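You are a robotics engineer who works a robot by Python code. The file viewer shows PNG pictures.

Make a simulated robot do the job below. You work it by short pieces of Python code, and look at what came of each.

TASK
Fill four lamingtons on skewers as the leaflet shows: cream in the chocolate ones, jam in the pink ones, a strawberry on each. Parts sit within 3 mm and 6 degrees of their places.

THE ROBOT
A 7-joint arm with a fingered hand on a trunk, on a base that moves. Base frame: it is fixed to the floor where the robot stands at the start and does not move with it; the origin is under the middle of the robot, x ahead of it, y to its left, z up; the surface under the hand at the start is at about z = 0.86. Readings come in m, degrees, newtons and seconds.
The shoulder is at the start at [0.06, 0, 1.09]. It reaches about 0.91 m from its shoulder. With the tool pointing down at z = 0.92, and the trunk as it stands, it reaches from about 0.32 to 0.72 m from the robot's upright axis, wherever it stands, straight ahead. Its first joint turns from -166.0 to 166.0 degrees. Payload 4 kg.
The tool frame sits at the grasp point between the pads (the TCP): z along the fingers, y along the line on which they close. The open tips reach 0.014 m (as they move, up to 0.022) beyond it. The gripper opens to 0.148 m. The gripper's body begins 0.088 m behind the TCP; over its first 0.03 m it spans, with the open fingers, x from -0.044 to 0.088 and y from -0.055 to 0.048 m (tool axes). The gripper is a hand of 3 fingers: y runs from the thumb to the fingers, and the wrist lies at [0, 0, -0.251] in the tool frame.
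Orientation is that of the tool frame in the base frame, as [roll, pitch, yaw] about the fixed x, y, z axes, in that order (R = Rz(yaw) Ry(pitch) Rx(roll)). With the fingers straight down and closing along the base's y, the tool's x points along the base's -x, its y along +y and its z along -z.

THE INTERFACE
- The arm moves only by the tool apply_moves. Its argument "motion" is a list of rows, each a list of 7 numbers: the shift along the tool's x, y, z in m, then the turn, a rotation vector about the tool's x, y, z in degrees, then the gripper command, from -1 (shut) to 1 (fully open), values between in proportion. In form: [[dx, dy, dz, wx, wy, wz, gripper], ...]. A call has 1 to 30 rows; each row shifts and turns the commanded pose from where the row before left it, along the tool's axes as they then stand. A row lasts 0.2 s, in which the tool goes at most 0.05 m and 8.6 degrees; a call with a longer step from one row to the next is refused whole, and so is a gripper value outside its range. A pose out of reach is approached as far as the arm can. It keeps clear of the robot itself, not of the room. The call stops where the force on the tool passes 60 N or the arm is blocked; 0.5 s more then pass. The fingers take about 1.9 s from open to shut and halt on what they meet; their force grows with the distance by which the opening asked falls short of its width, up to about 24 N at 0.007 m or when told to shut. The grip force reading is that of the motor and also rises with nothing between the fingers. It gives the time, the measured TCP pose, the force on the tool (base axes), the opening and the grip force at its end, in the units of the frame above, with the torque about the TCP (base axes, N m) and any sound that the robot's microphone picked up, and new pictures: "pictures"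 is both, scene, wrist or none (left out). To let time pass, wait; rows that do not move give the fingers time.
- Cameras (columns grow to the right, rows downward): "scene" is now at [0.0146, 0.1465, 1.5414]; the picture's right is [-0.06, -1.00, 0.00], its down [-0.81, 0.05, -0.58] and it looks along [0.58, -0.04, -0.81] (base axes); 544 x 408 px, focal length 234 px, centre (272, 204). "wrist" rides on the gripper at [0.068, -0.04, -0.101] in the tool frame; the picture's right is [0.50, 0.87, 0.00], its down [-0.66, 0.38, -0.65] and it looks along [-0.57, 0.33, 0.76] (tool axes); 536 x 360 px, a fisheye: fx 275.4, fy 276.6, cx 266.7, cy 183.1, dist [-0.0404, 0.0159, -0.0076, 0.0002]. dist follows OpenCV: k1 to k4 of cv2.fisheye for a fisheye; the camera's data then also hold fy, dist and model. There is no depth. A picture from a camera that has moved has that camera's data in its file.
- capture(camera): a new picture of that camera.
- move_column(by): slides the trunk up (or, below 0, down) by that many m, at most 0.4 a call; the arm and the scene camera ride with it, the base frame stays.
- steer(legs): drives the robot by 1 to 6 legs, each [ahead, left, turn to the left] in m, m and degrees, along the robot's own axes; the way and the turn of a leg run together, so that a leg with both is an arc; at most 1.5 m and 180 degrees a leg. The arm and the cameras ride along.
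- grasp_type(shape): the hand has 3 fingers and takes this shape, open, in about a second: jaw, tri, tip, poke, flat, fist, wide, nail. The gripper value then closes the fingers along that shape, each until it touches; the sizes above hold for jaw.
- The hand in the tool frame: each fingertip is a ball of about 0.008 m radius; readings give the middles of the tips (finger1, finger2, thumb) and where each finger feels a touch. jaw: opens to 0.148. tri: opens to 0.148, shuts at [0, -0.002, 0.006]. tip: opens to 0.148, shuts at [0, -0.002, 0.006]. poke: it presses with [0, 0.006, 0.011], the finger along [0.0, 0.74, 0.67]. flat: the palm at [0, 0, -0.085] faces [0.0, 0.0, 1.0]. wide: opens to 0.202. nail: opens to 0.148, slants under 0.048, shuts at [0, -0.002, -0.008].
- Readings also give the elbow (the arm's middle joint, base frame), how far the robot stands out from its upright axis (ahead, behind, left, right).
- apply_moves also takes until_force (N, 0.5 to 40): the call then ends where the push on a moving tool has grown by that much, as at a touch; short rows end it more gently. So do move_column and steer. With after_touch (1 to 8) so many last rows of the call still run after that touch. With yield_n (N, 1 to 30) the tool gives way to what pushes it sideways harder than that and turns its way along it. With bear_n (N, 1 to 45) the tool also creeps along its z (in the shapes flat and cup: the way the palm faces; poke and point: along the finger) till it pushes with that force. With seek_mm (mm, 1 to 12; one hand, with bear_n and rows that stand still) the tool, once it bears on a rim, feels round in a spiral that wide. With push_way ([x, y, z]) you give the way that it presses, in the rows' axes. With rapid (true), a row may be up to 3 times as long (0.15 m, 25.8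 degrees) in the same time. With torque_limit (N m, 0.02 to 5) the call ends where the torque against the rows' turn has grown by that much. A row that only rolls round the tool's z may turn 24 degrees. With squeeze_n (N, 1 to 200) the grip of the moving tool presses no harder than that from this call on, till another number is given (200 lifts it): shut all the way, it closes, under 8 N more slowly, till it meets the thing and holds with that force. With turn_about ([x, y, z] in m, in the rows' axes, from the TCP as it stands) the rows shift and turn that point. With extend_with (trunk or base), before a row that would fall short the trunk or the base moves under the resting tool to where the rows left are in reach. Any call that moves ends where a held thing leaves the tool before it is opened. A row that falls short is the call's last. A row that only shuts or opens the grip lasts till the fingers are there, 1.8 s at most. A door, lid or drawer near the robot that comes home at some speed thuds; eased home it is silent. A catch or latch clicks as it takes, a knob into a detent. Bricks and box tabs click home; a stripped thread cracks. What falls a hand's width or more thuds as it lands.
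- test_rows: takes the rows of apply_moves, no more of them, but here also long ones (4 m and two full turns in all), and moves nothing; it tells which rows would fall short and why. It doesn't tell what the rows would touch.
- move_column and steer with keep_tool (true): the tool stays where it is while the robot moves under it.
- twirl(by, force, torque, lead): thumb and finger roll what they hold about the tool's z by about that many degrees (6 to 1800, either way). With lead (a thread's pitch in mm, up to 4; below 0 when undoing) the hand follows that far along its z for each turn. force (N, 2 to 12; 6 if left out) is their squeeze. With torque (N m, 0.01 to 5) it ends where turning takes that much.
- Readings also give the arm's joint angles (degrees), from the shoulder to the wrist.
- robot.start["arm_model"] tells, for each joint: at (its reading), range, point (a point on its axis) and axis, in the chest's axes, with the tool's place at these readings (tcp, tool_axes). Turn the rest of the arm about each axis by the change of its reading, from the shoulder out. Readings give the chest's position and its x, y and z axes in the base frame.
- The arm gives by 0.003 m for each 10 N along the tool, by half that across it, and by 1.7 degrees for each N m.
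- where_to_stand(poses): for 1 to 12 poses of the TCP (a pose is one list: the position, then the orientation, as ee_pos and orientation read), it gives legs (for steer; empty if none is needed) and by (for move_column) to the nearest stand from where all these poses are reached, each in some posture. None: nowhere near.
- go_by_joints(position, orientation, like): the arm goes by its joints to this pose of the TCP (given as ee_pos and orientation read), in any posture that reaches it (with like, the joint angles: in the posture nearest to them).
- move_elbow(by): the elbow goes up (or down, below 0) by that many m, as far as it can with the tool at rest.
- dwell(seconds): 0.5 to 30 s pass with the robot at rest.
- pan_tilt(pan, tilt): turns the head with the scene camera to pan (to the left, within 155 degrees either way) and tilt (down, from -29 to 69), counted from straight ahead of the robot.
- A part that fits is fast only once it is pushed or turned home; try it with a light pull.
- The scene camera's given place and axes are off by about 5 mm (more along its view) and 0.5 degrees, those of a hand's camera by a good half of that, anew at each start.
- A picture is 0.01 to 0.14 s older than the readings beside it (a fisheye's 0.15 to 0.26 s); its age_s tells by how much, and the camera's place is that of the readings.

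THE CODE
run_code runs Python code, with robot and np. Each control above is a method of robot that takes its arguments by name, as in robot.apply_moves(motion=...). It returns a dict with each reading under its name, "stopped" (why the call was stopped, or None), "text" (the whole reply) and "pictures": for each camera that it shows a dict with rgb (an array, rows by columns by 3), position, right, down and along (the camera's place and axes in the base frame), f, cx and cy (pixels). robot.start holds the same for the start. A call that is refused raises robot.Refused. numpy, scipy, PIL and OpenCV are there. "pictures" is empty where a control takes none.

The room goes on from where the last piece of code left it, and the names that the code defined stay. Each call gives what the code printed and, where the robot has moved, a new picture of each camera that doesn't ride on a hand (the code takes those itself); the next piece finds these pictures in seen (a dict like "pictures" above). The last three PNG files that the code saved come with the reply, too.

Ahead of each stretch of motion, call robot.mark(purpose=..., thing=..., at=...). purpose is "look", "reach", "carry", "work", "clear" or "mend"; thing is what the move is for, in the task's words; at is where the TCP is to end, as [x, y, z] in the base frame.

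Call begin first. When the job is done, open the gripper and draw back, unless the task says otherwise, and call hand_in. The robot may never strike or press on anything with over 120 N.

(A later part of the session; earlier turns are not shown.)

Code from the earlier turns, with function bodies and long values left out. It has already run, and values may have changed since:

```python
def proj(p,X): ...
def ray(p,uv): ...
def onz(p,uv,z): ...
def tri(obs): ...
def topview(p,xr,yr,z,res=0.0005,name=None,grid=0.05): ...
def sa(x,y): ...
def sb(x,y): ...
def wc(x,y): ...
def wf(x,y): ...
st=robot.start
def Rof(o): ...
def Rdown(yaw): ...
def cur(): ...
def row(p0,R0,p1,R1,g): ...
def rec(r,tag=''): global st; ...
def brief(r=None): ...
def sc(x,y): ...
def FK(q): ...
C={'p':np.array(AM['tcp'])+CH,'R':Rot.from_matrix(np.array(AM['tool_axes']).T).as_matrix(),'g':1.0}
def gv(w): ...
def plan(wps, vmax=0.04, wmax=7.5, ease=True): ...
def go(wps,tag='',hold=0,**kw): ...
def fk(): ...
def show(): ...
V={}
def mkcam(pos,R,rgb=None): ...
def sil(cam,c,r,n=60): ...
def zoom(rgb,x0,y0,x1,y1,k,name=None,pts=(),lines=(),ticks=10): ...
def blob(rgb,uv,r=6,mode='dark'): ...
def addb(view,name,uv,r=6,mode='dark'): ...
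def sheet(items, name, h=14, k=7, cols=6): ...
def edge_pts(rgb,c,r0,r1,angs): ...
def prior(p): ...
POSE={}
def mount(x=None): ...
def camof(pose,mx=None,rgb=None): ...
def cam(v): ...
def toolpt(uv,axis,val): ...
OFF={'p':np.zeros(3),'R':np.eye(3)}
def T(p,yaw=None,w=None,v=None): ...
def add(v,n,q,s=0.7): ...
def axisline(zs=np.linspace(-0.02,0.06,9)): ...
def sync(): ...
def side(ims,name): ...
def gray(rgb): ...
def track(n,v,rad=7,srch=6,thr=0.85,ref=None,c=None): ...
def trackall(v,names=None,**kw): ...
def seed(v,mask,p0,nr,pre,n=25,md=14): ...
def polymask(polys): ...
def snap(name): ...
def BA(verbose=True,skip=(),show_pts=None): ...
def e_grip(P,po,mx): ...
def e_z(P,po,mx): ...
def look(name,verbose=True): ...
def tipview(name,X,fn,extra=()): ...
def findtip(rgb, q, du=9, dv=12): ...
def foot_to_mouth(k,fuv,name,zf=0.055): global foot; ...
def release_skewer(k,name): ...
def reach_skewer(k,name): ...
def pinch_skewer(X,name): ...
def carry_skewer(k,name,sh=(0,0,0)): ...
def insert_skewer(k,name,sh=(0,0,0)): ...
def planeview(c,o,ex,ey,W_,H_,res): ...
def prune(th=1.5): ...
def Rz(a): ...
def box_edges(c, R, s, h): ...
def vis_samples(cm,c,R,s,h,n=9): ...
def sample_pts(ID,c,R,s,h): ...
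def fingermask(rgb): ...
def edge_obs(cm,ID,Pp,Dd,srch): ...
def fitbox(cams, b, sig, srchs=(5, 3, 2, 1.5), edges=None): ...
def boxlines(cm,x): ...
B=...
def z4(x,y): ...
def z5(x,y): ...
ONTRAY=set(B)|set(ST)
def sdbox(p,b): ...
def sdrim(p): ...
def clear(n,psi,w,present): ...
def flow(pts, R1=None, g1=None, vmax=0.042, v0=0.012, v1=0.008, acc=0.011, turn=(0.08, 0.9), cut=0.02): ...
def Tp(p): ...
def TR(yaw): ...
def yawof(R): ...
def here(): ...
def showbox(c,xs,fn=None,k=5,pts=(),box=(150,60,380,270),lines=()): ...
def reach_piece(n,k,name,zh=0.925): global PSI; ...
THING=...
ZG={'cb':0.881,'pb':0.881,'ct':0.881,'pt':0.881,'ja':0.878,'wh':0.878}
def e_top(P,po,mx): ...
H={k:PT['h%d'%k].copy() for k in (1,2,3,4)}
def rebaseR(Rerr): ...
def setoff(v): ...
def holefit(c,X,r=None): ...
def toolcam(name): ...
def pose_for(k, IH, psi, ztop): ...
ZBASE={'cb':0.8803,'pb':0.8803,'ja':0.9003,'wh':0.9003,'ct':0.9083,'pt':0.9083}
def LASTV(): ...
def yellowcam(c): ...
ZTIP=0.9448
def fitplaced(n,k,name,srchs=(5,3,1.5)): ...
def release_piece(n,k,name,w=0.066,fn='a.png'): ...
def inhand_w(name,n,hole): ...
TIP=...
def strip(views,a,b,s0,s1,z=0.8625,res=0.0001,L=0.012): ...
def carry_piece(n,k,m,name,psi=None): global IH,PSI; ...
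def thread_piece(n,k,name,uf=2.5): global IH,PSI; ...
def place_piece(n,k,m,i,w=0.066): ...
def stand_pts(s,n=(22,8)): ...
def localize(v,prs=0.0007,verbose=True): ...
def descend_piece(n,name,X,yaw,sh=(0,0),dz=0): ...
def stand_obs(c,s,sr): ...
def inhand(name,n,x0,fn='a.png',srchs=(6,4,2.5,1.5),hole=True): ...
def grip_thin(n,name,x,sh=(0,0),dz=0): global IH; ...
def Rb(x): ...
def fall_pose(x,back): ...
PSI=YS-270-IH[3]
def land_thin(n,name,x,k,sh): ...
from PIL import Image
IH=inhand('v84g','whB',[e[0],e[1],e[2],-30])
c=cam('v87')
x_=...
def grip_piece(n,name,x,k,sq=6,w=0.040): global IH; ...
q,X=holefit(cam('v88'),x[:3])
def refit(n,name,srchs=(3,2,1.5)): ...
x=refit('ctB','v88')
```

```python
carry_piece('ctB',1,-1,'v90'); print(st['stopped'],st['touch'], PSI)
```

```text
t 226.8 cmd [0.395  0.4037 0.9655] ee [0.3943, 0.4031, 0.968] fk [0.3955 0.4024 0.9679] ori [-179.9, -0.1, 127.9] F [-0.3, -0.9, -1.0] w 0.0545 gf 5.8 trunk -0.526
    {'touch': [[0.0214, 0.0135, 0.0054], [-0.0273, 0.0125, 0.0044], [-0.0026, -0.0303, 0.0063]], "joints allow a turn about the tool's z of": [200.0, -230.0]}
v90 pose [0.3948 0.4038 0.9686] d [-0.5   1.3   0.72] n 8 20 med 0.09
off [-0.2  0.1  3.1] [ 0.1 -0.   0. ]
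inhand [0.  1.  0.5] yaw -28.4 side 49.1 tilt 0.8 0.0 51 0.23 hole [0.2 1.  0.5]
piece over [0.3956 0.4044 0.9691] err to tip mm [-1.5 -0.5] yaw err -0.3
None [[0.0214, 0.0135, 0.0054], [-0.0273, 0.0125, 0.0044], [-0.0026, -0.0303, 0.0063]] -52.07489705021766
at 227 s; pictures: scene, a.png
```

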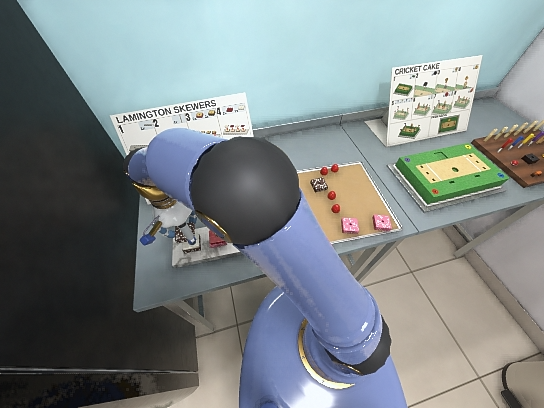

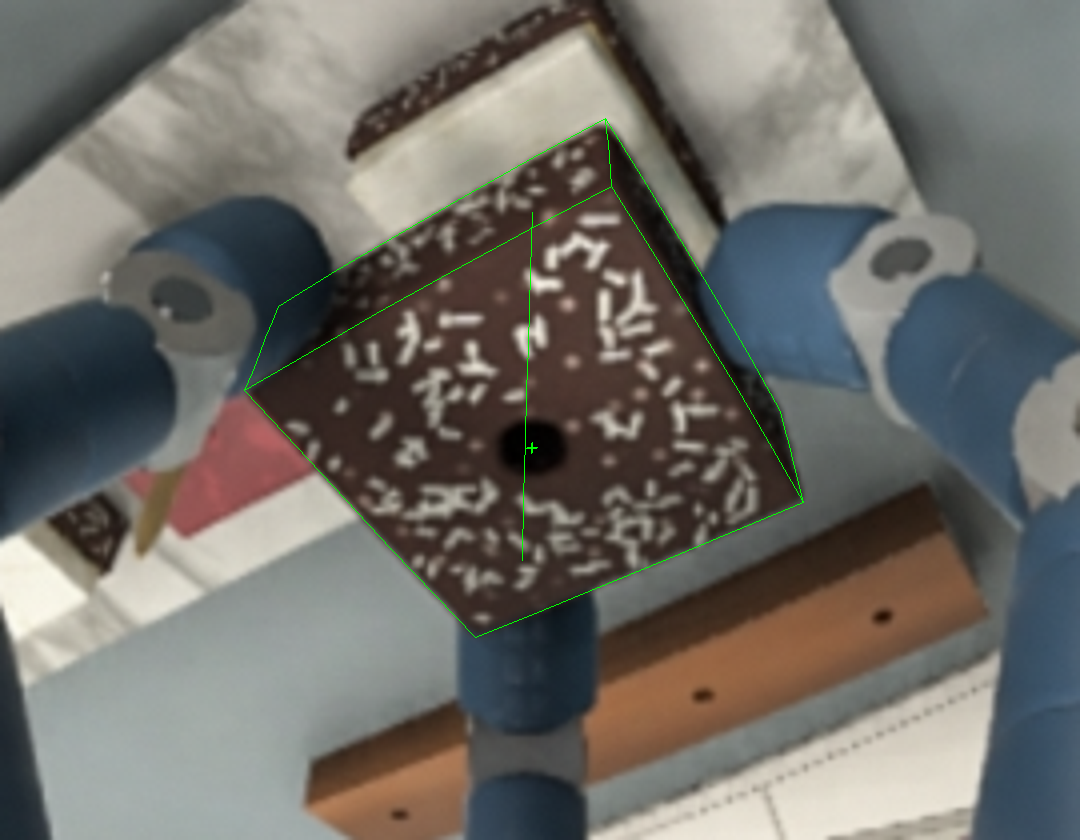

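```python
ok=thread_piece('ctB',1,'v91'); print(ok,st['touch'])
if ok: release_piece('ctB',1,'v92',0.066)
```

```text
t 229.8 cmd [0.3962 0.404  0.9167] ee [0.3968, 0.4035, 0.926] fk [0.3974 0.4028 0.9267] ori [-179.9, -0.1, 127.9] F [-1.2, -0.7, 1.3] w 0.0543 gf 5.5 trunk -0.526
    {'stopped': "stopped in row 13: the force on the tool changed by as much as was asked; the commanded pose now lies on the row's line, as far along as the tool got", 'touch': [[0.0214, 0.0128, 0.006], [-0.0274, 0.0126, 0.0053], [-0.0023, -0.0302, 0.0058]], "joints allow a turn about the tool's z of": [200.0, -230.0], 'stopped in row 13': "the force on the tool changed by as much as was asked; the commanded pose now lies on the row's line, as far along as the tool got"}
v91 pose [0.3967 0.4035 0.9261] d [ 0.13  0.31 -0.47] n 4 20 med 0.1
off [ 0.5 -0.5  3.2] [ 0.09  0.07 -0.04]
inhand [0.3 1.3 0.6] yaw -28.8 side 49.2 tilt -0.0 0.5 48 0.22 hole [0.3 1.3 0.6]
piece top at [0.3979 0.4041 0.9267] want z 0.9263 err mm [ 1.1 -0.6] yaw err -0.8
True [[0.0214, 0.0128, 0.006], [-0.0274, 0.0126, 0.0053], [-0.0023, -0.0302, 0.0058]]
t 232.1 cmd [0.3962 0.404  0.9688] ee [0.3981, 0.4024, 0.9725] fk [0.3985 0.4022 0.9731] ori [180.0, -0.1, 127.9] F [-0.7, 1.0, 0.0] w 0.0665 gf 0.0 trunk -0.526
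    {"joints allow a turn about the tool's z of": [200.0, -230.0]}
v92 pose [0.3969 0.4032 0.972 ] d [-1.05  0.83 -0.93] n 8 22 med 0.14
off [ 0.7 -0.8  3.2] [ 0.16 -0.01  0.02]
PLACED ctB 1 err mm [-1.1 -0.1] z 0.9259 yaw err 0.8 side 48.2 55 0.47
at 232 s; pictures: scene, b.png, a.png
```

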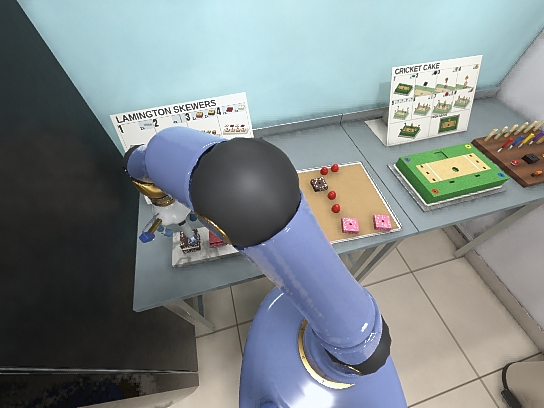

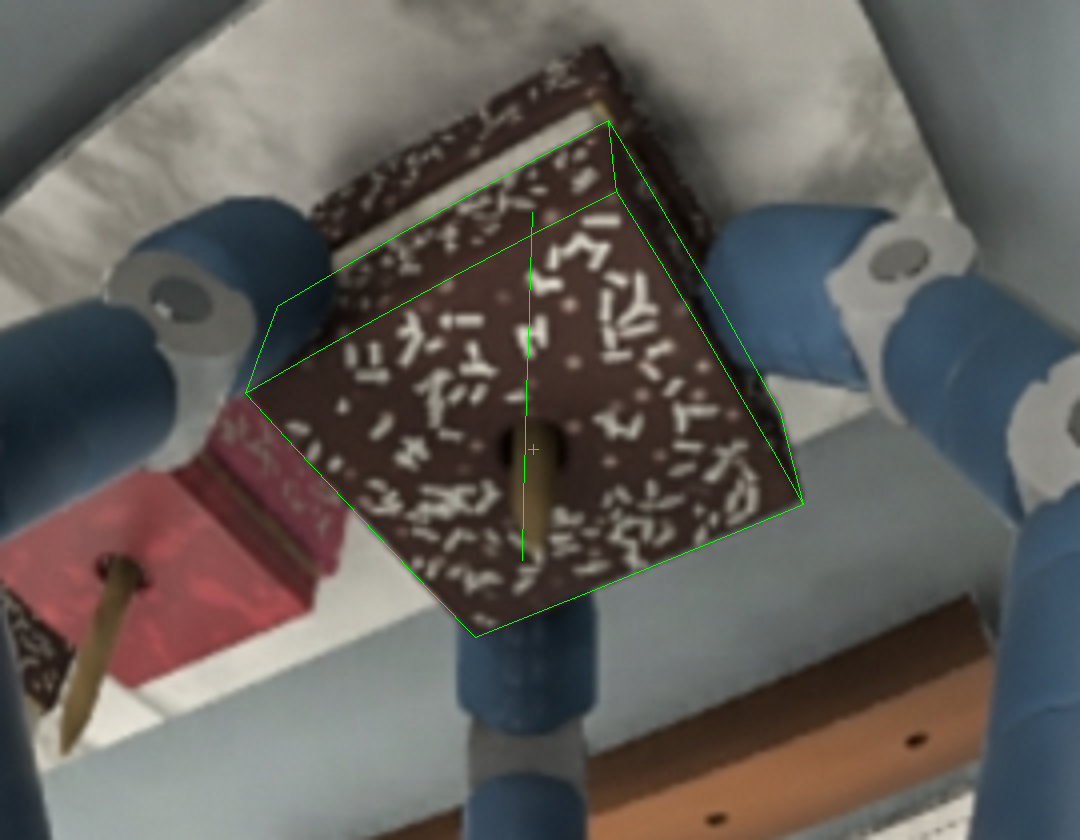

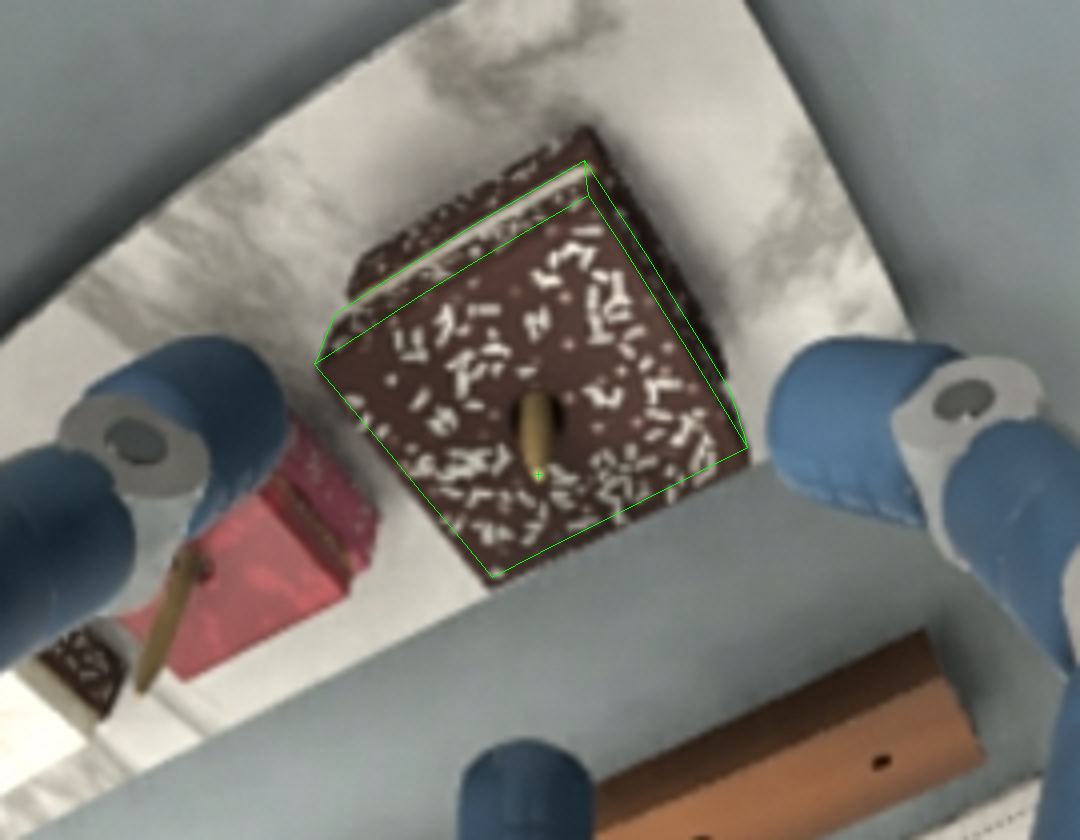

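```python
TIP[1]=onz(cam('v92'),(130+538/4,20+481/4),ZTIP); print(np.round((TIP[1]-H[1])[:2]*1e3,1))
x=reach_piece('ptA',-1,'v93')
Image.fromarray(V['v93']['rgb']).resize((1072,720),Image.LANCZOS).save('now.png')
```

```text
[ 1.4 -0.3]
t 235.7 cmd [ 0.4446 -0.0993  0.9218] ee [0.4453, -0.1012, 0.9243] fk [ 0.4456 -0.1017  0.9254] ori [-179.9, -0.3, 142.7] F [-1.2, -0.2, 0.1] w 0.0665 gf 0.0 trunk -0.526
    {"joints allow a turn about the tool's z of": [310.0, -90.0]}
v93 pose [ 0.4451 -0.101   0.9277] d [-0.1   0.36  2.75] n 3 0 med 0.26
off [ 0.5 -1.7  5.9] [0.13 0.22 0.21]
ptA fit [ 0.4457 -0.1002  0.8808 -7.5714  0.0491  0.0165] 49 0.15 hole [ 0.4458 -0.1002  0.8808] shift mm [ 0.4 -0. ]
at 236 s; pictures: scene, a.png, now.png
```

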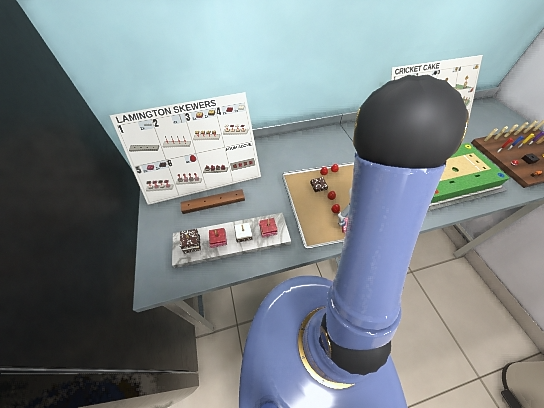

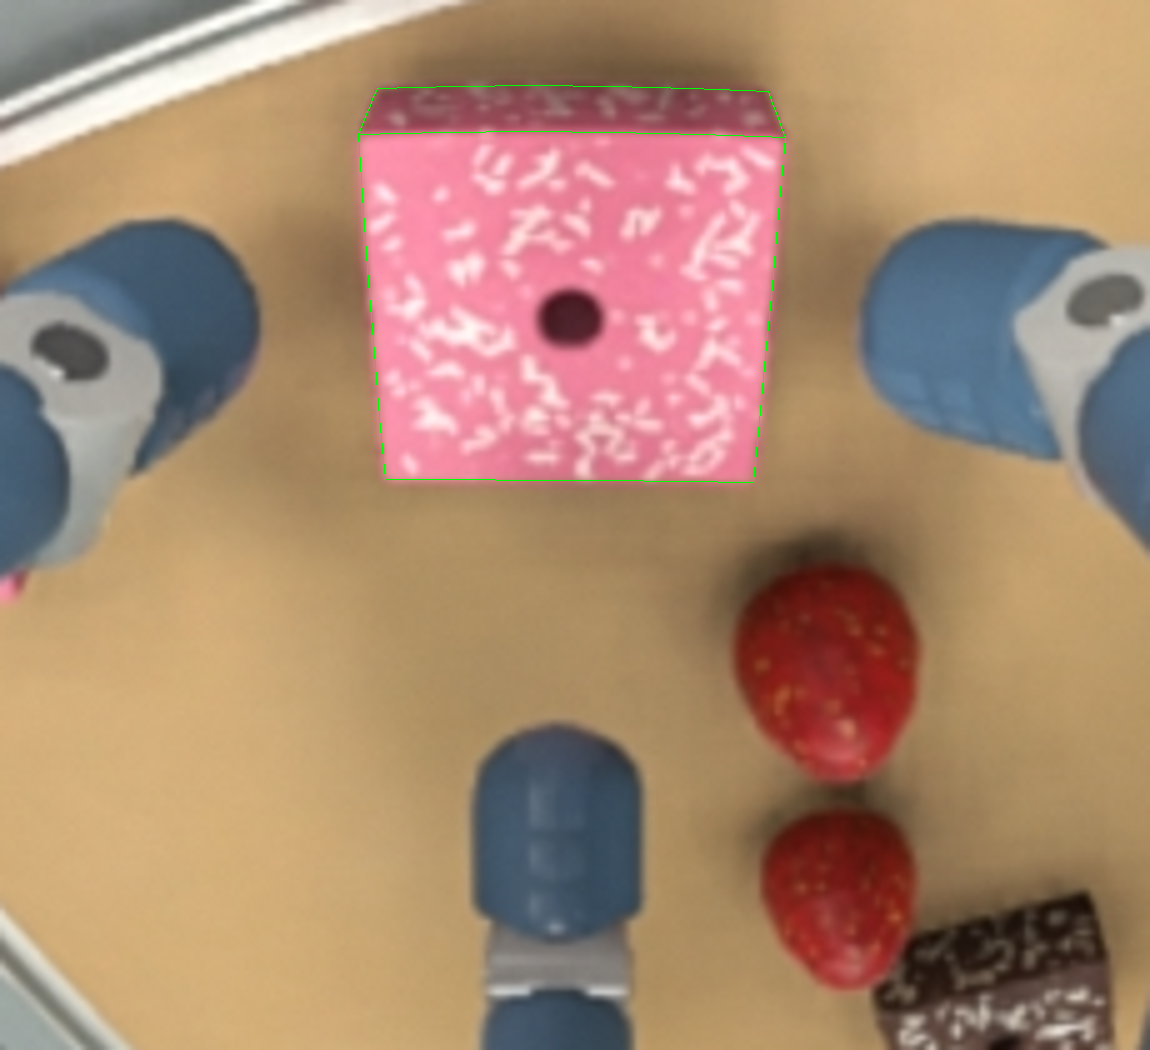

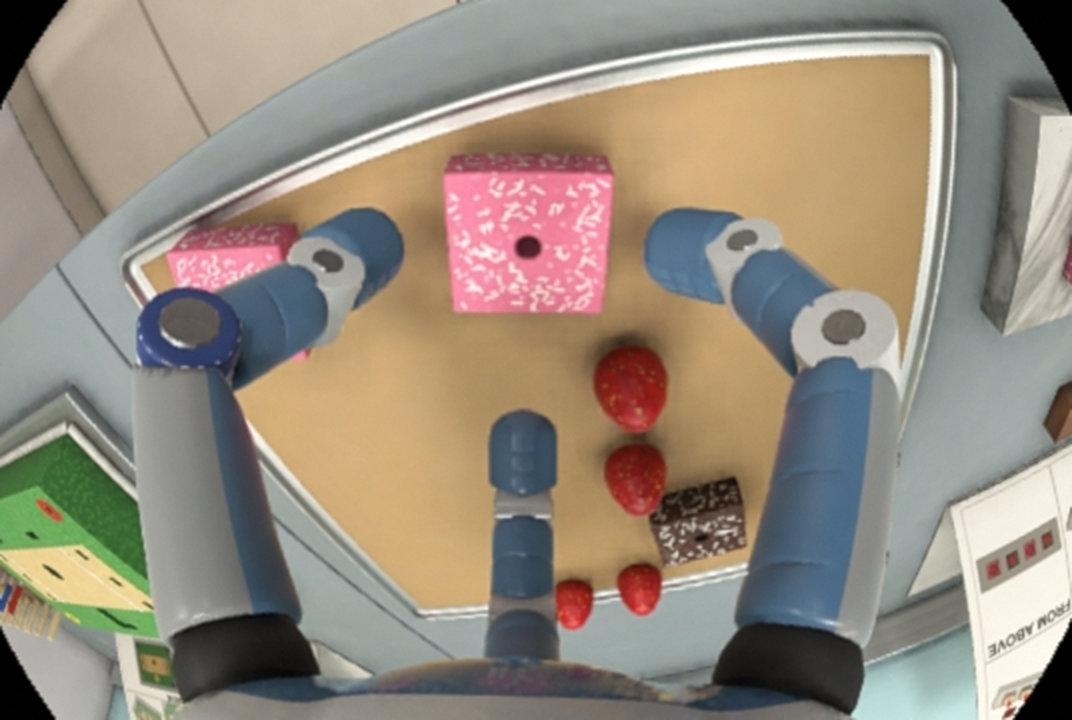

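```python
OFF['p'][2]=fk()[0][2]-0.0005-C['p'][2]; print(OFF['p'])
ok=grip_piece('ptA','v94',x,-1); print(ok,st['text'])
```

```text
[ 0.0005 -0.0017  0.0031]
t 237.1 cmd [ 0.4452 -0.0985  0.8779] ee [0.448, -0.1003, 0.8817] fk [ 0.4478 -0.1002  0.882 ] ori [-179.9, -0.2, 142.7] F [-0.2, -0.2, 0.4] w 0.0665 gf 0.1 trunk -0.526
    {"joints allow a turn about the tool's z of": [310.0, -160.0]}
v94 pose [ 0.4474 -0.1     0.8817] d [-0.35  0.39 -0.05] n 1 0 med 0.25
off [ 2.2 -1.4  3.8] [0.08 0.18 0.23]
hole [259.6931 165.1793] [ 0.4454 -0.1003  0.8808] in tool [ 0.0014 -0.0015  0.0009]
t 238.3 cmd [ 0.4452 -0.0985  0.8779] ee [0.448, -0.1003, 0.8818] fk [ 0.4478 -0.1003  0.8821] ori [-179.9, -0.2, 142.7] F [0.4, 0.4, 0.5] w 0.0532 gf 6.4 trunk -0.526
    {'mean force': [0.04, 0.02, -0.05], 'touch': [[0.0271, 0.0141, 0.006], [-0.0208, 0.0125, 0.0051], [0.0031, -0.0303, 0.006]], "joints allow a turn about the tool's z of": [310.0, -160.0]}
inhand [-0.3  0.1 -0.7] yaw 28.8 side 49.0 tilt 0.1 -1.3 50 0.13 hole [-0.2  0.1 -0.7]
True clock: 238.3
ee_pos: [0.448, -0.1003, 0.8818]
orientation: [-179.9, -0.2, 142.7]
ft_force: [0.4, 0.4, 0.5]
mean force: [0.04, 0.02, -0.05]
ft_torque: [0.02, -0.04, 0.04]
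grip_width: 0.0532
gripper_force: 6.4
shape: jaw
fingertips: [[0.0293, 0.019, 0.0049], [-0.0261, 0.0152, 0.0052], [-0.0006, -0.0351, 0.0059]]
touch: [[0.0271, 0.0141, 0.006], [-0.0208, 0.0125, 0.0051], [0.0031, -0.0303, 0.006]]
joint angles: [-5.4, 25.7, -31.3, 125.6, 23.4, 34.5, -95.6]
elbow: [0.2863, 0.0344, 1.3821]
joints allow a turn about the tool's z of: [310.0, -160.0]
trunk travel left (down, up): [-0.526, 0.064]
robot x, y, heading: [0.0514, 0.0343, 0.1]
stands out: [0.468, 0.327, 0.328, 0.294]
chest position: [0.0502, 0.0347, 1.0905]
chest axes: [[1.0, 0.0, -0.0001], [0.0, 1.0, 0.0], [0.0001, 0.0, 1.0]]
head pan, tilt: [-3.4, 54.4]
at 238 s; pictures: scene, a.png
```

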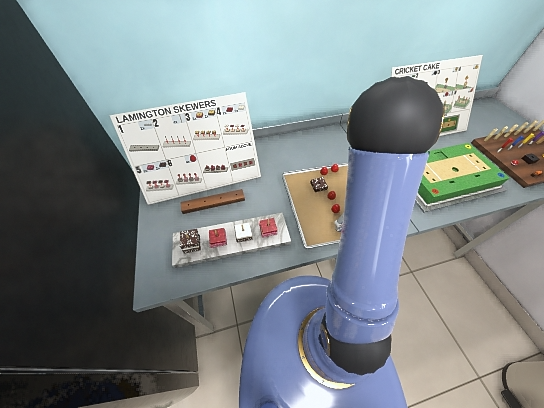

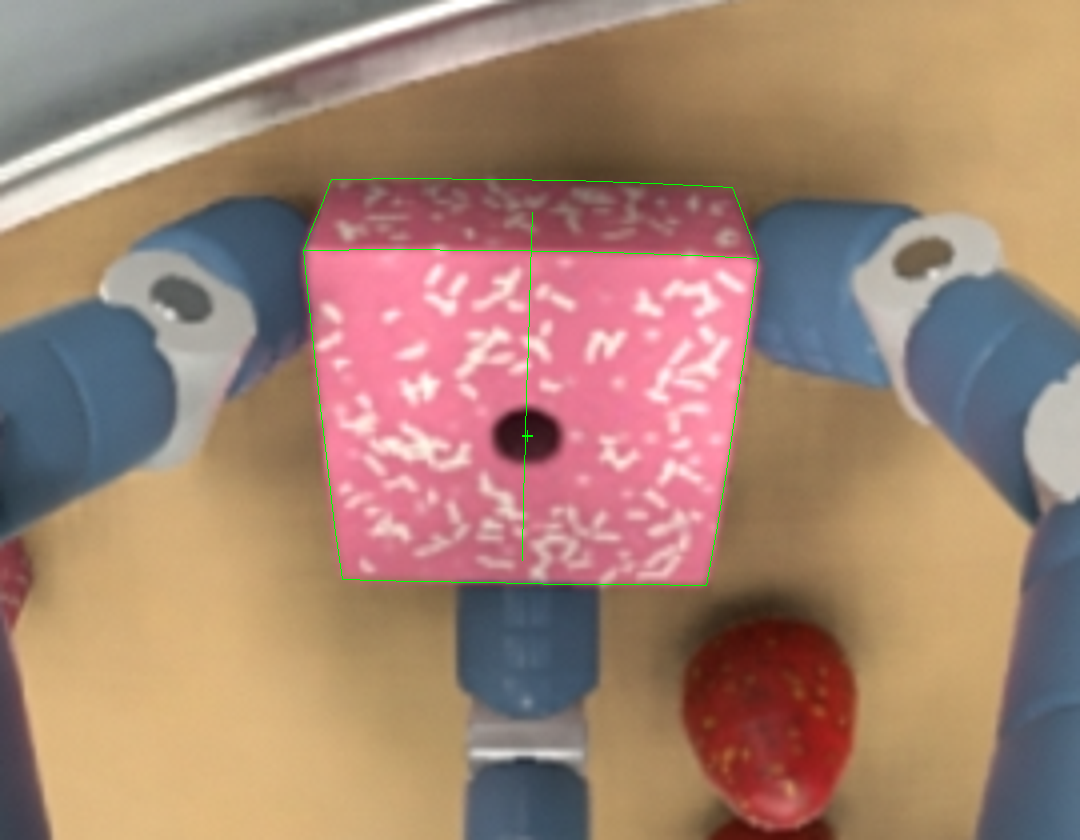

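```python
ok=place_piece('ptA',2,0,95,0.066); print(ok)
```

```text
t 242.2 cmd [0.409  0.3263 0.9657] ee [0.4091, 0.325, 0.9693] fk [0.4095 0.3251 0.9685] ori [-180.0, -0.1, 161.1] F [0.7, 0.1, -0.6] w 0.0537 gf 5.9 trunk -0.526
    {'touch': [[0.0287, 0.0127, 0.0057], [-0.0209, 0.0119, 0.0049], [0.002, -0.0294, 0.0063]], "joints allow a turn about the tool's z of": [250.0, -150.0]}
v95 pose [0.4087 0.326  0.969 ] d [-0.54  0.64  0.5 ] n 10 22 med 0.08
off [-0.4 -0.3  3.3] [0.03 0.1  0.04]
inhand [-0.2 -0.1 -0.9] yaw 29.3 side 49.2 tilt 0.4 -1.1 49 0.19 hole [-0.2 -0.1 -0.9]
piece over [0.4084 0.326  0.9681] err to tip mm [-2.5  1. ] yaw err 0.5
t 245.2 cmd [0.4111 0.3264 0.9179] ee [0.41, 0.3264, 0.9271] fk [0.4119 0.3251 0.9277] ori [-180.0, -0.1, 161.1] F [0.7, -0.4, 1.7] w 0.0536 gf 5.9 trunk -0.526
    {'stopped': "stopped in row 12: the force on the tool changed by as much as was asked; the commanded pose now lies on the row's line, as far along as the tool got", 'touch': [[0.028, 0.0135, 0.006], [-0.021, 0.0121, 0.0053], [0.004, -0.0294, 0.0061]], "joints allow a turn about the tool's z of": [250.0, -200.0], 'stopped in row 12': "the force on the tool changed by as much as was asked; the commanded pose now lies on the row's line, as far along as the tool got"}
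v96 pose [0.4112 0.3261 0.9269] d [ 0.12  0.54 -0.62] n 5 27 med 0.14
off [ 0.1 -0.3  3.2] [0.13 0.08 0.03]
inhand [-0.1 -0.1 -0.7] yaw 29.2 side 49.5 tilt 0.1 -0.5 51 0.14 hole [-0.1 -0.1 -0.7]
piece top at [0.4111 0.3261 0.9262] want z 0.9263 err mm [ 0.6 -0. ] yaw err 0.5
t 247.4 cmd [0.4111 0.3264 0.9688] ee [0.4127, 0.325, 0.9714] fk [0.4119 0.3251 0.973 ] ori [179.9, -0.1, 161.1] F [-0.5, -0.3, -0.4] w 0.0657 gf 0.1 trunk -0.526
    {"joints allow a turn about the tool's z of": [250.0, -150.0]}
v97 pose [0.4111 0.3254 0.9706] d [-0.85  0.52 -1.92] n 11 24 med 0.16
off [ 0.  -1.   1.8] [0.17 0.04 0.04]
PLACED ptA 2 err mm [ 0.1 -0.1] z 0.9258 yaw err 0.1 side 49.9 51 0.22
True
at 247 s; pictures: scene, c.png, b.png, a.png
```

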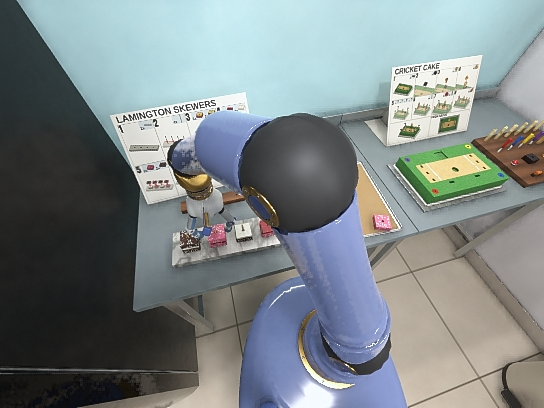

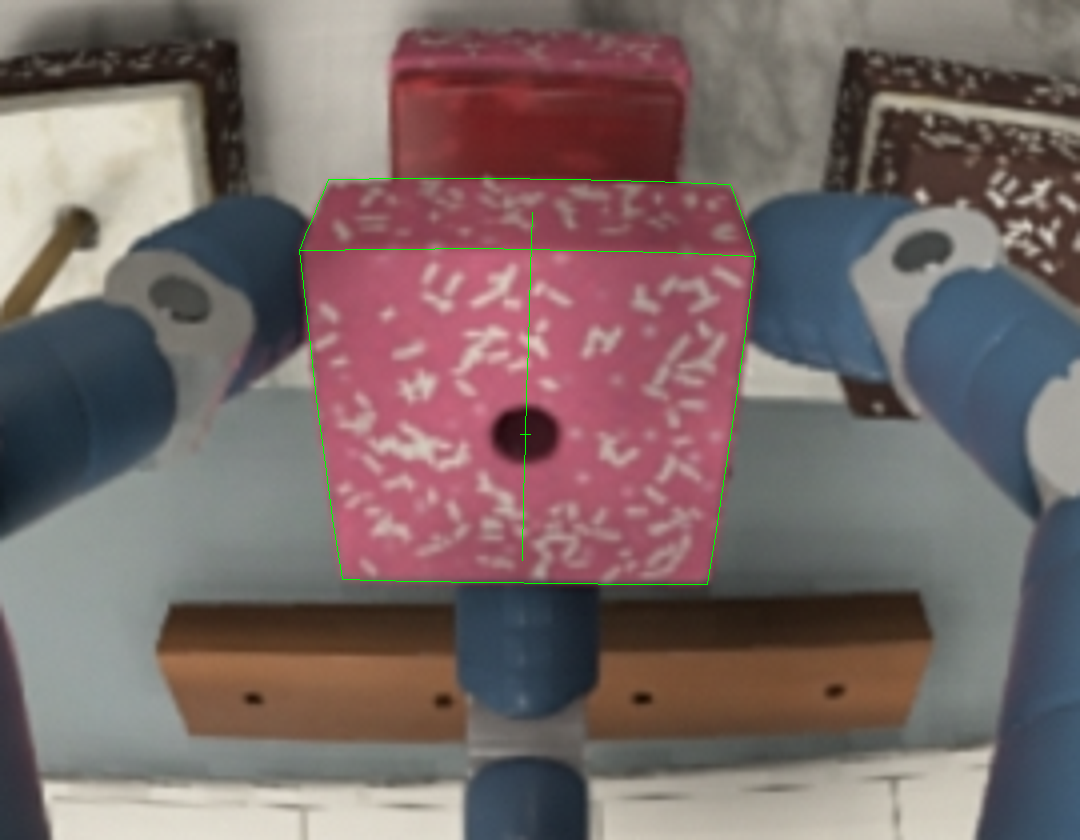

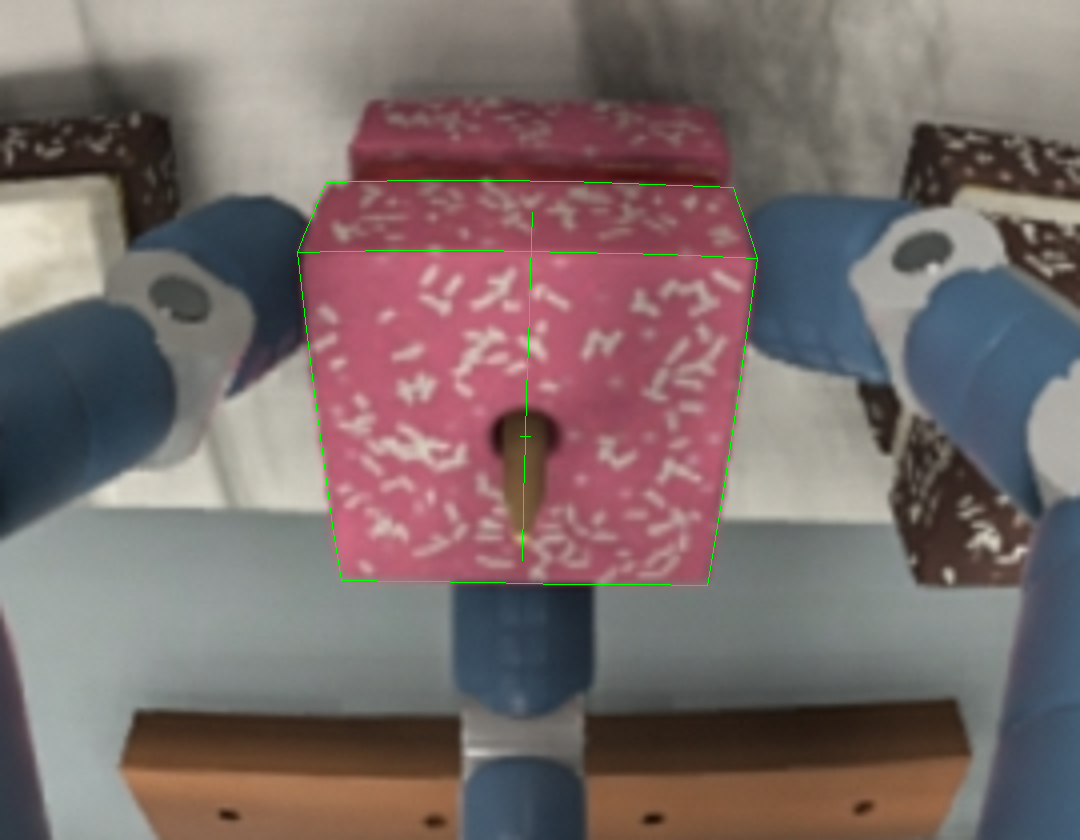

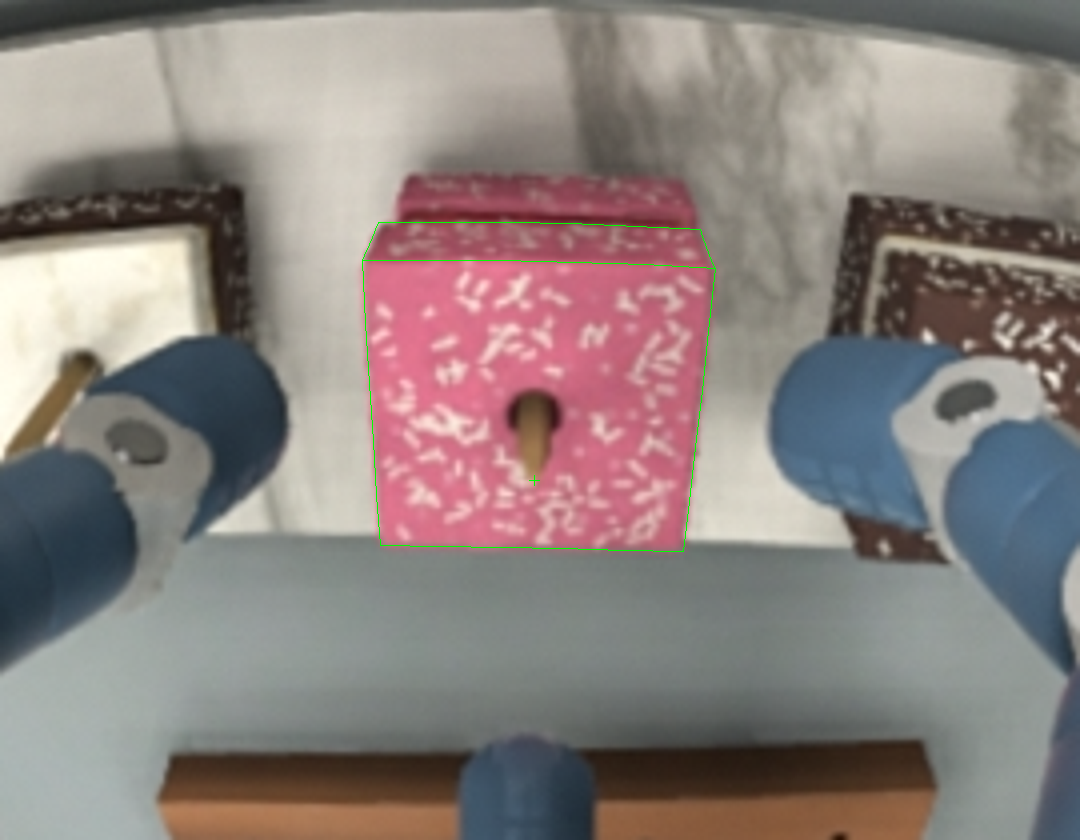

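```python
TIP[2]=onz(cam('v97'),(130+533/4,20+481/4),ZTIP); print(np.round((TIP[2]-H[2])[:2]*1e3,1))
x=reach_piece('ctA',-1,'v98')
Image.fromarray(V['v98']['rgb']).resize((1072,720),Image.LANCZOS).save('now.png')
```

```text
[0.4 0.1]
t 250.6 cmd [ 0.6262 -0.0279  0.9232] ee [0.6279, -0.0283, 0.9272] fk [ 0.6282 -0.0288  0.9271] ori [179.9, -0.2, 162.6] F [0.7, 0.1, -0.5] w 0.0657 gf 0.1 trunk -0.526
    {"joints allow a turn about the tool's z of": [290.0, -130.0]}
v98 pose [ 0.6281 -0.0286  0.9266] d [ 0.13 -0.02  0.01] n 6 0 med 0.1
off [ 2.  -0.7  3.4] [ 0.15  0.14 -0.23]
ctA fit [ 0.627  -0.0279  0.8808 12.7416  0.0494  0.0186] 49 0.31 hole [ 0.6269 -0.028   0.8808] shift mm [0.8 1. ]
at 251 s; pictures: scene, a.png, now.png
```

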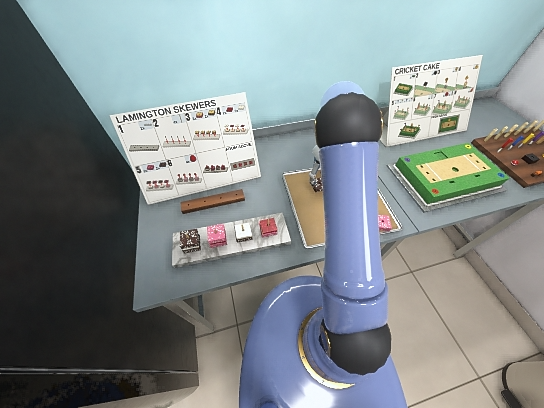

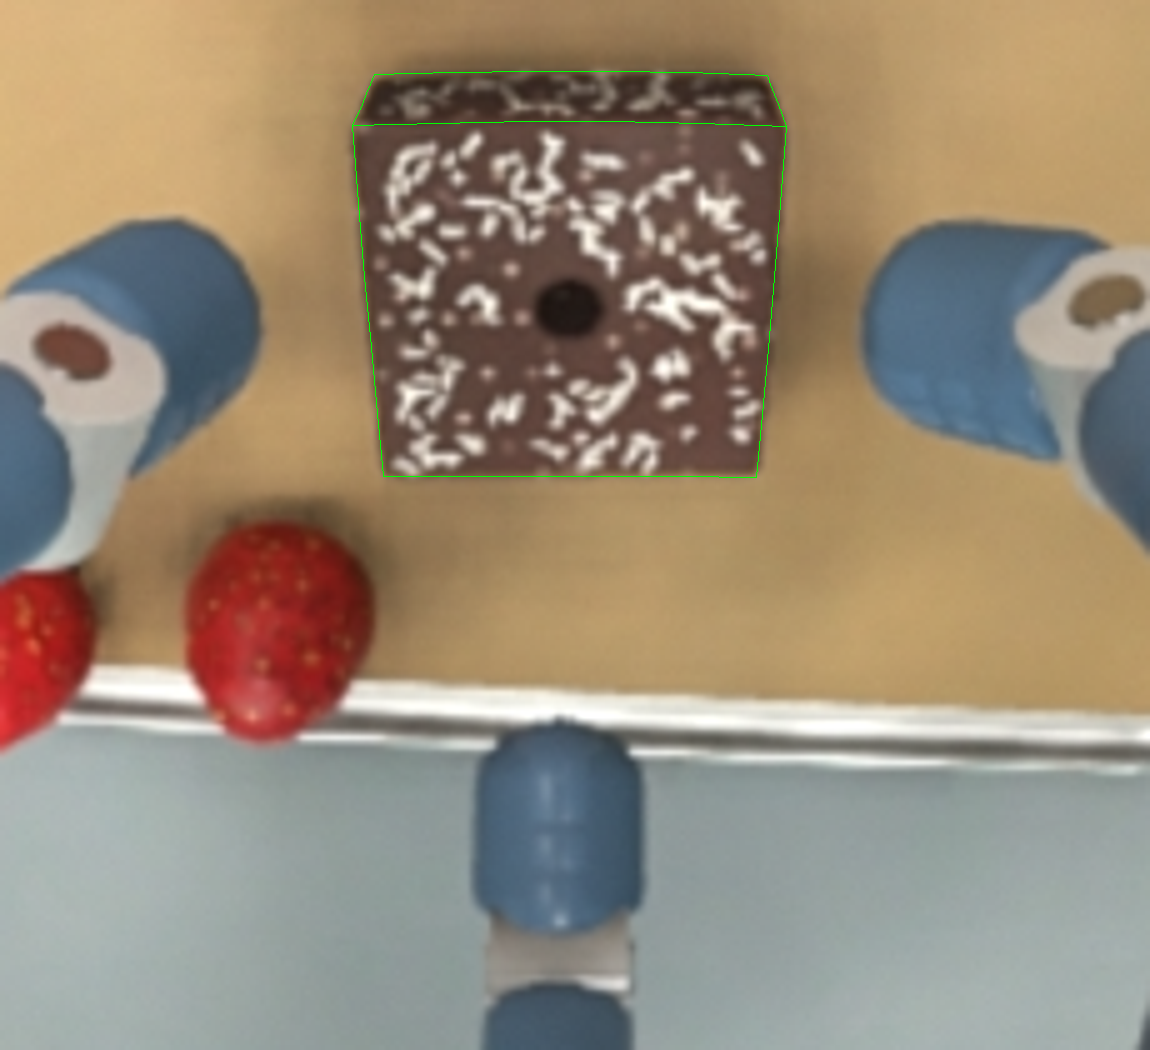

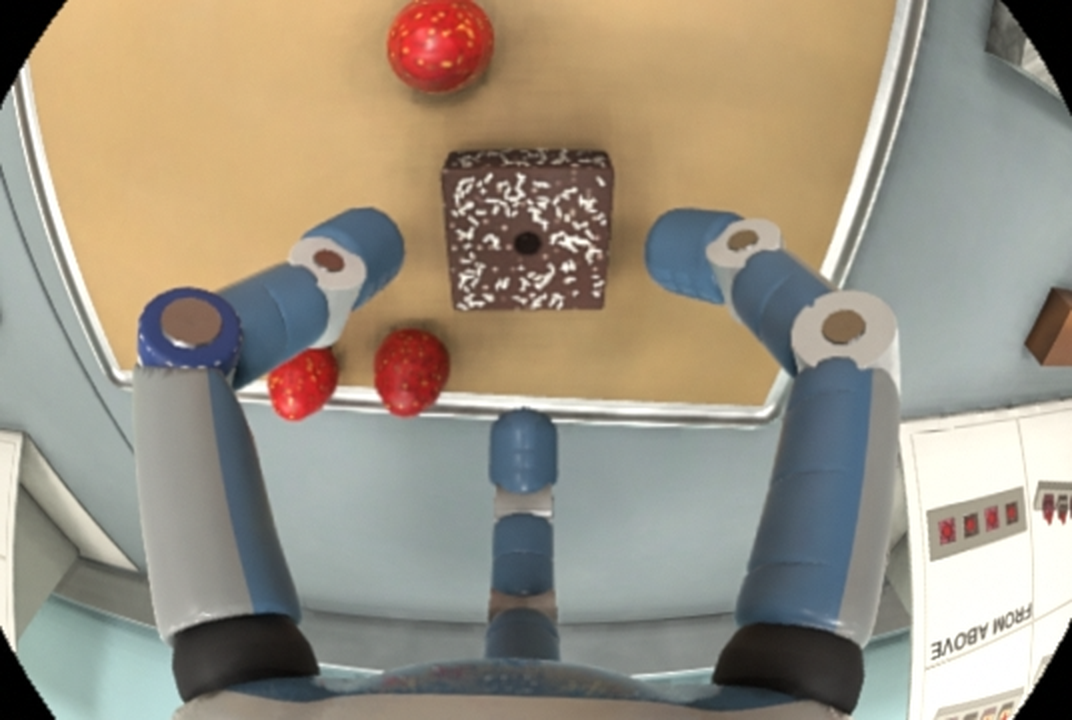

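```python
ok=grip_piece('ctA','v99',x,-1); print(ok,st['touch'],IH)
if ok and max(abs(IH[6]),abs(IH[7]))<2.5 and np.linalg.norm(IH[:2])<0.004:
    ok=place_piece('ctA',3,0,100,0.066); print(ok)
```

```text
t 251.9 cmd [ 0.625  -0.0272  0.8776] ee [0.6245, -0.0282, 0.8808] fk [ 0.6265 -0.0282  0.8809] ori [179.9, -0.2, 162.6] F [0.2, 0.4, -0.3] w 0.0657 gf 0.0 trunk -0.526
    {"joints allow a turn about the tool's z of": [290.0, -130.0]}
v99 pose [ 0.6252 -0.0279  0.8813] d [-0.02  0.21  0.5 ] n 5 0 med 0.12
off [ 0.2 -0.7  3.7] [ 0.16  0.14 -0.07]
hole [258.887  170.4233] [ 0.6262 -0.0287  0.8808] in tool [-0.0012 -0.0004  0.0005]
t 253.1 cmd [ 0.625  -0.0272  0.8776] ee [0.6243, -0.0282, 0.881] fk [ 0.6261 -0.0282  0.8813] ori [179.9, -0.2, 162.6] F [0.5, 0.3, 0.8] w 0.0526 gf 5.6 trunk -0.526
    {'mean force': [-0.15, 0.02, 0.24], 'touch': [[0.0277, 0.014, 0.0062], [-0.0226, 0.0137, 0.0057], [0.003, -0.0295, 0.0048]], "joints allow a turn about the tool's z of": [290.0, -130.0]}
inhand [ 2.2  0.1 -2.5] yaw 30.2 side 48.8 tilt 4.8 -4.7 42 0.33 hole [ 3.2  1.8 -2.5]
True [[0.0277, 0.014, 0.0062], [-0.0226, 0.0137, 0.0057], [0.003, -0.0295, 0.0048]] [ 0.0022  0.0001 -0.0025 30.1534  0.0488  0.019   4.7806 -4.7192]
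at 253 s; pictures: scene, a.png
```

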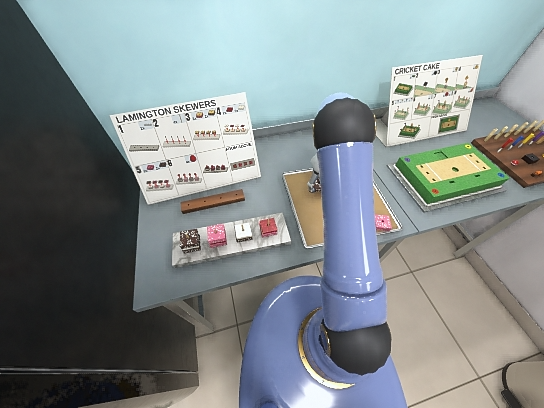

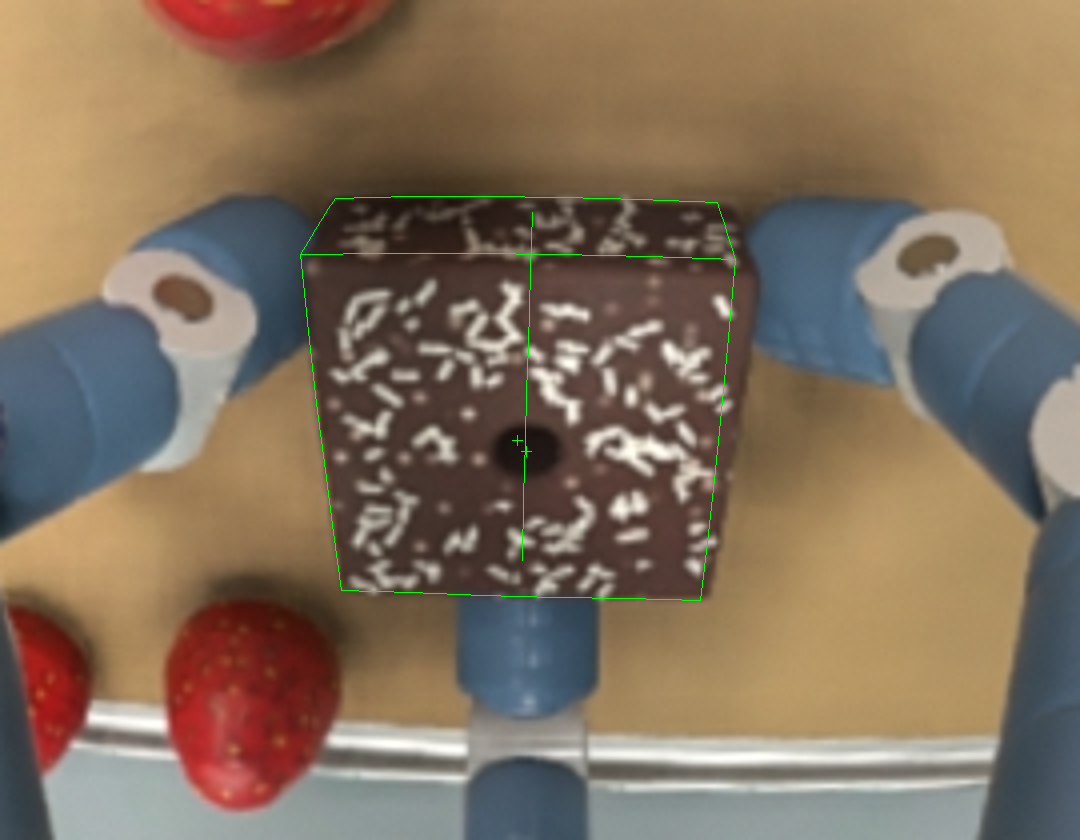

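```python
_inhand0=inhand
def inhand(name,n,x0,fn='a.png',srchs=(6,4,2.5,1.5),hole=True):
    if n[:2]!='ct': return _inhand0(name,n,x0,fn,srchs,hole)
    c=toolcam(name); X=np.array(x0[:3])
    if hole: q,X=holefit(c,X)
    x,nn,e=fitbox([c],[*X,x0[3],0.0493,0.019],[0.0005,0.0005,0.0003,3,0.0002,0.0001,0.7,0.7],srchs=(2.5,1.5,1.2),edges=(0,1,2))
    q,X=holefit(c,x[:3]) if hole else (proj(c,x[:3]),x[:3]); print('inhand',np.round(x[:3]*1e3,1),'yaw %.1f side %.1f tilt %.1f %.1f'%(x[3],x[4]*1e3,x[6],x[7]),nn,round(e,2),'hole',np.round(X*1e3,1))
    showbox(c,[x],fn,k=4,box=(130,60,400,270),pts=[q,proj(c,x[:3])],lines=[axisline()]); return x
IH=inhand('v99g','ctA',[0,0,0.0,29.5])
```

```text
inhand [1.2 1.1 0.1] yaw 28.6 side 49.7 tilt 0.0 -0.3 39 0.15 hole [1.3 0.8 0.1]
at 253 s; pictures: a.png
```

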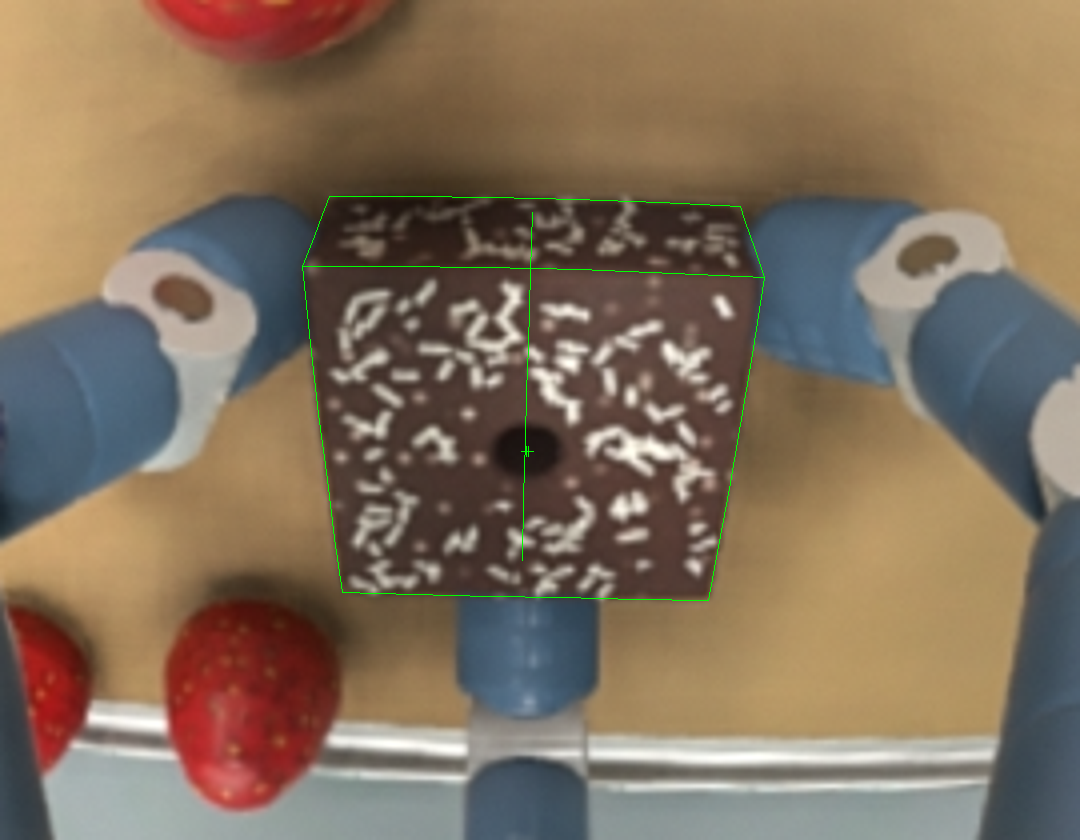

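```python
ok=place_piece('ctA',3,0,100,0.066); print(ok)
```

```text
t 256.5 cmd [0.4226 0.2465 0.9649] ee [0.4226, 0.2455, 0.969] fk [0.4231 0.2455 0.9694] ori [179.9, -0.1, 161.1] F [-0.8, -0.6, -0.5] w 0.0527 gf 6.0 trunk -0.526
    {'touch': [[0.0283, 0.0134, 0.0057], [-0.0215, 0.0129, 0.0063], [0.0031, -0.0304, 0.0057]], "joints allow a turn about the tool's z of": [270.0, -140.0]}
v100 pose [0.4228 0.246  0.9706] d [-0.27  0.41  1.63] n 8 21 med 0.09
off [ 0.2 -0.5  5.7] [ 0.16  0.05 -0.07]
inhand [1.3 1.1 0.3] yaw 29.8 side 49.4 tilt -1.0 0.7 36 0.21 hole [0.7 0.5 0.3]
piece over [0.4243 0.2465 0.971 ] err to tip mm [0.1 0. ] yaw err 1.1
t 259.4 cmd [0.4223 0.2472 0.9143] ee [0.4224, 0.2463, 0.9266] fk [0.4234 0.2466 0.926 ] ori [179.9, -0.1, 160.1] F [-0.4, 0.5, 1.1] w 0.0532 gf 6.1 trunk -0.526
    {'stopped': "stopped in row 12: the force on the tool changed by as much as was asked; the commanded pose now lies on the row's line, as far along as the tool got", 'touch': [[0.0281, 0.0134, 0.0058], [-0.0218, 0.0121, 0.0061], [0.0032, -0.0304, 0.0061]], "joints allow a turn about the tool's z of": [260.0, -190.0], 'stopped in row 12': "the force on the tool changed by as much as was asked; the commanded pose now lies on the row's line, as far along as the tool got"}
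v101 pose [0.4223 0.2466 0.9261] d [-0.33 -0.03 -0.09] n 5 23 med 0.29
off [-0.  -0.6  6.6] [0.16 0.07 0.08]
inhand [1.7 1.  0.5] yaw 29.5 side 49.4 tilt -1.1 1.3 38 0.18 hole [1.7 1.  0.5]
piece top at [0.4242 0.247  0.9266] want z 0.9263 err mm [ 0.1 -0.3] yaw err -0.2
t 261.6 cmd [0.4223 0.2472 0.9654] ee [0.4226, 0.2463, 0.9713] fk [0.4231 0.2465 0.9709] ori [179.8, 0.0, 160.1] F [-0.1, -0.2, 0.7] w 0.0661 gf 0.2 trunk -0.526
    {"joints allow a turn about the tool's z of": [270.0, -140.0]}
v102 pose [0.4223 0.2466 0.969 ] d [-0.33  0.36 -2.13] n 8 26 med 0.21
off [ 0.  -0.6  3.6] [0.29 0.02 0.05]
PLACED ctA 3 err mm [ 0.  -0.3] z 0.9259 yaw err -0.4 side 50.0 47 0.22
True
at 262 s; pictures: scene, c.png, b.png, a.png
```

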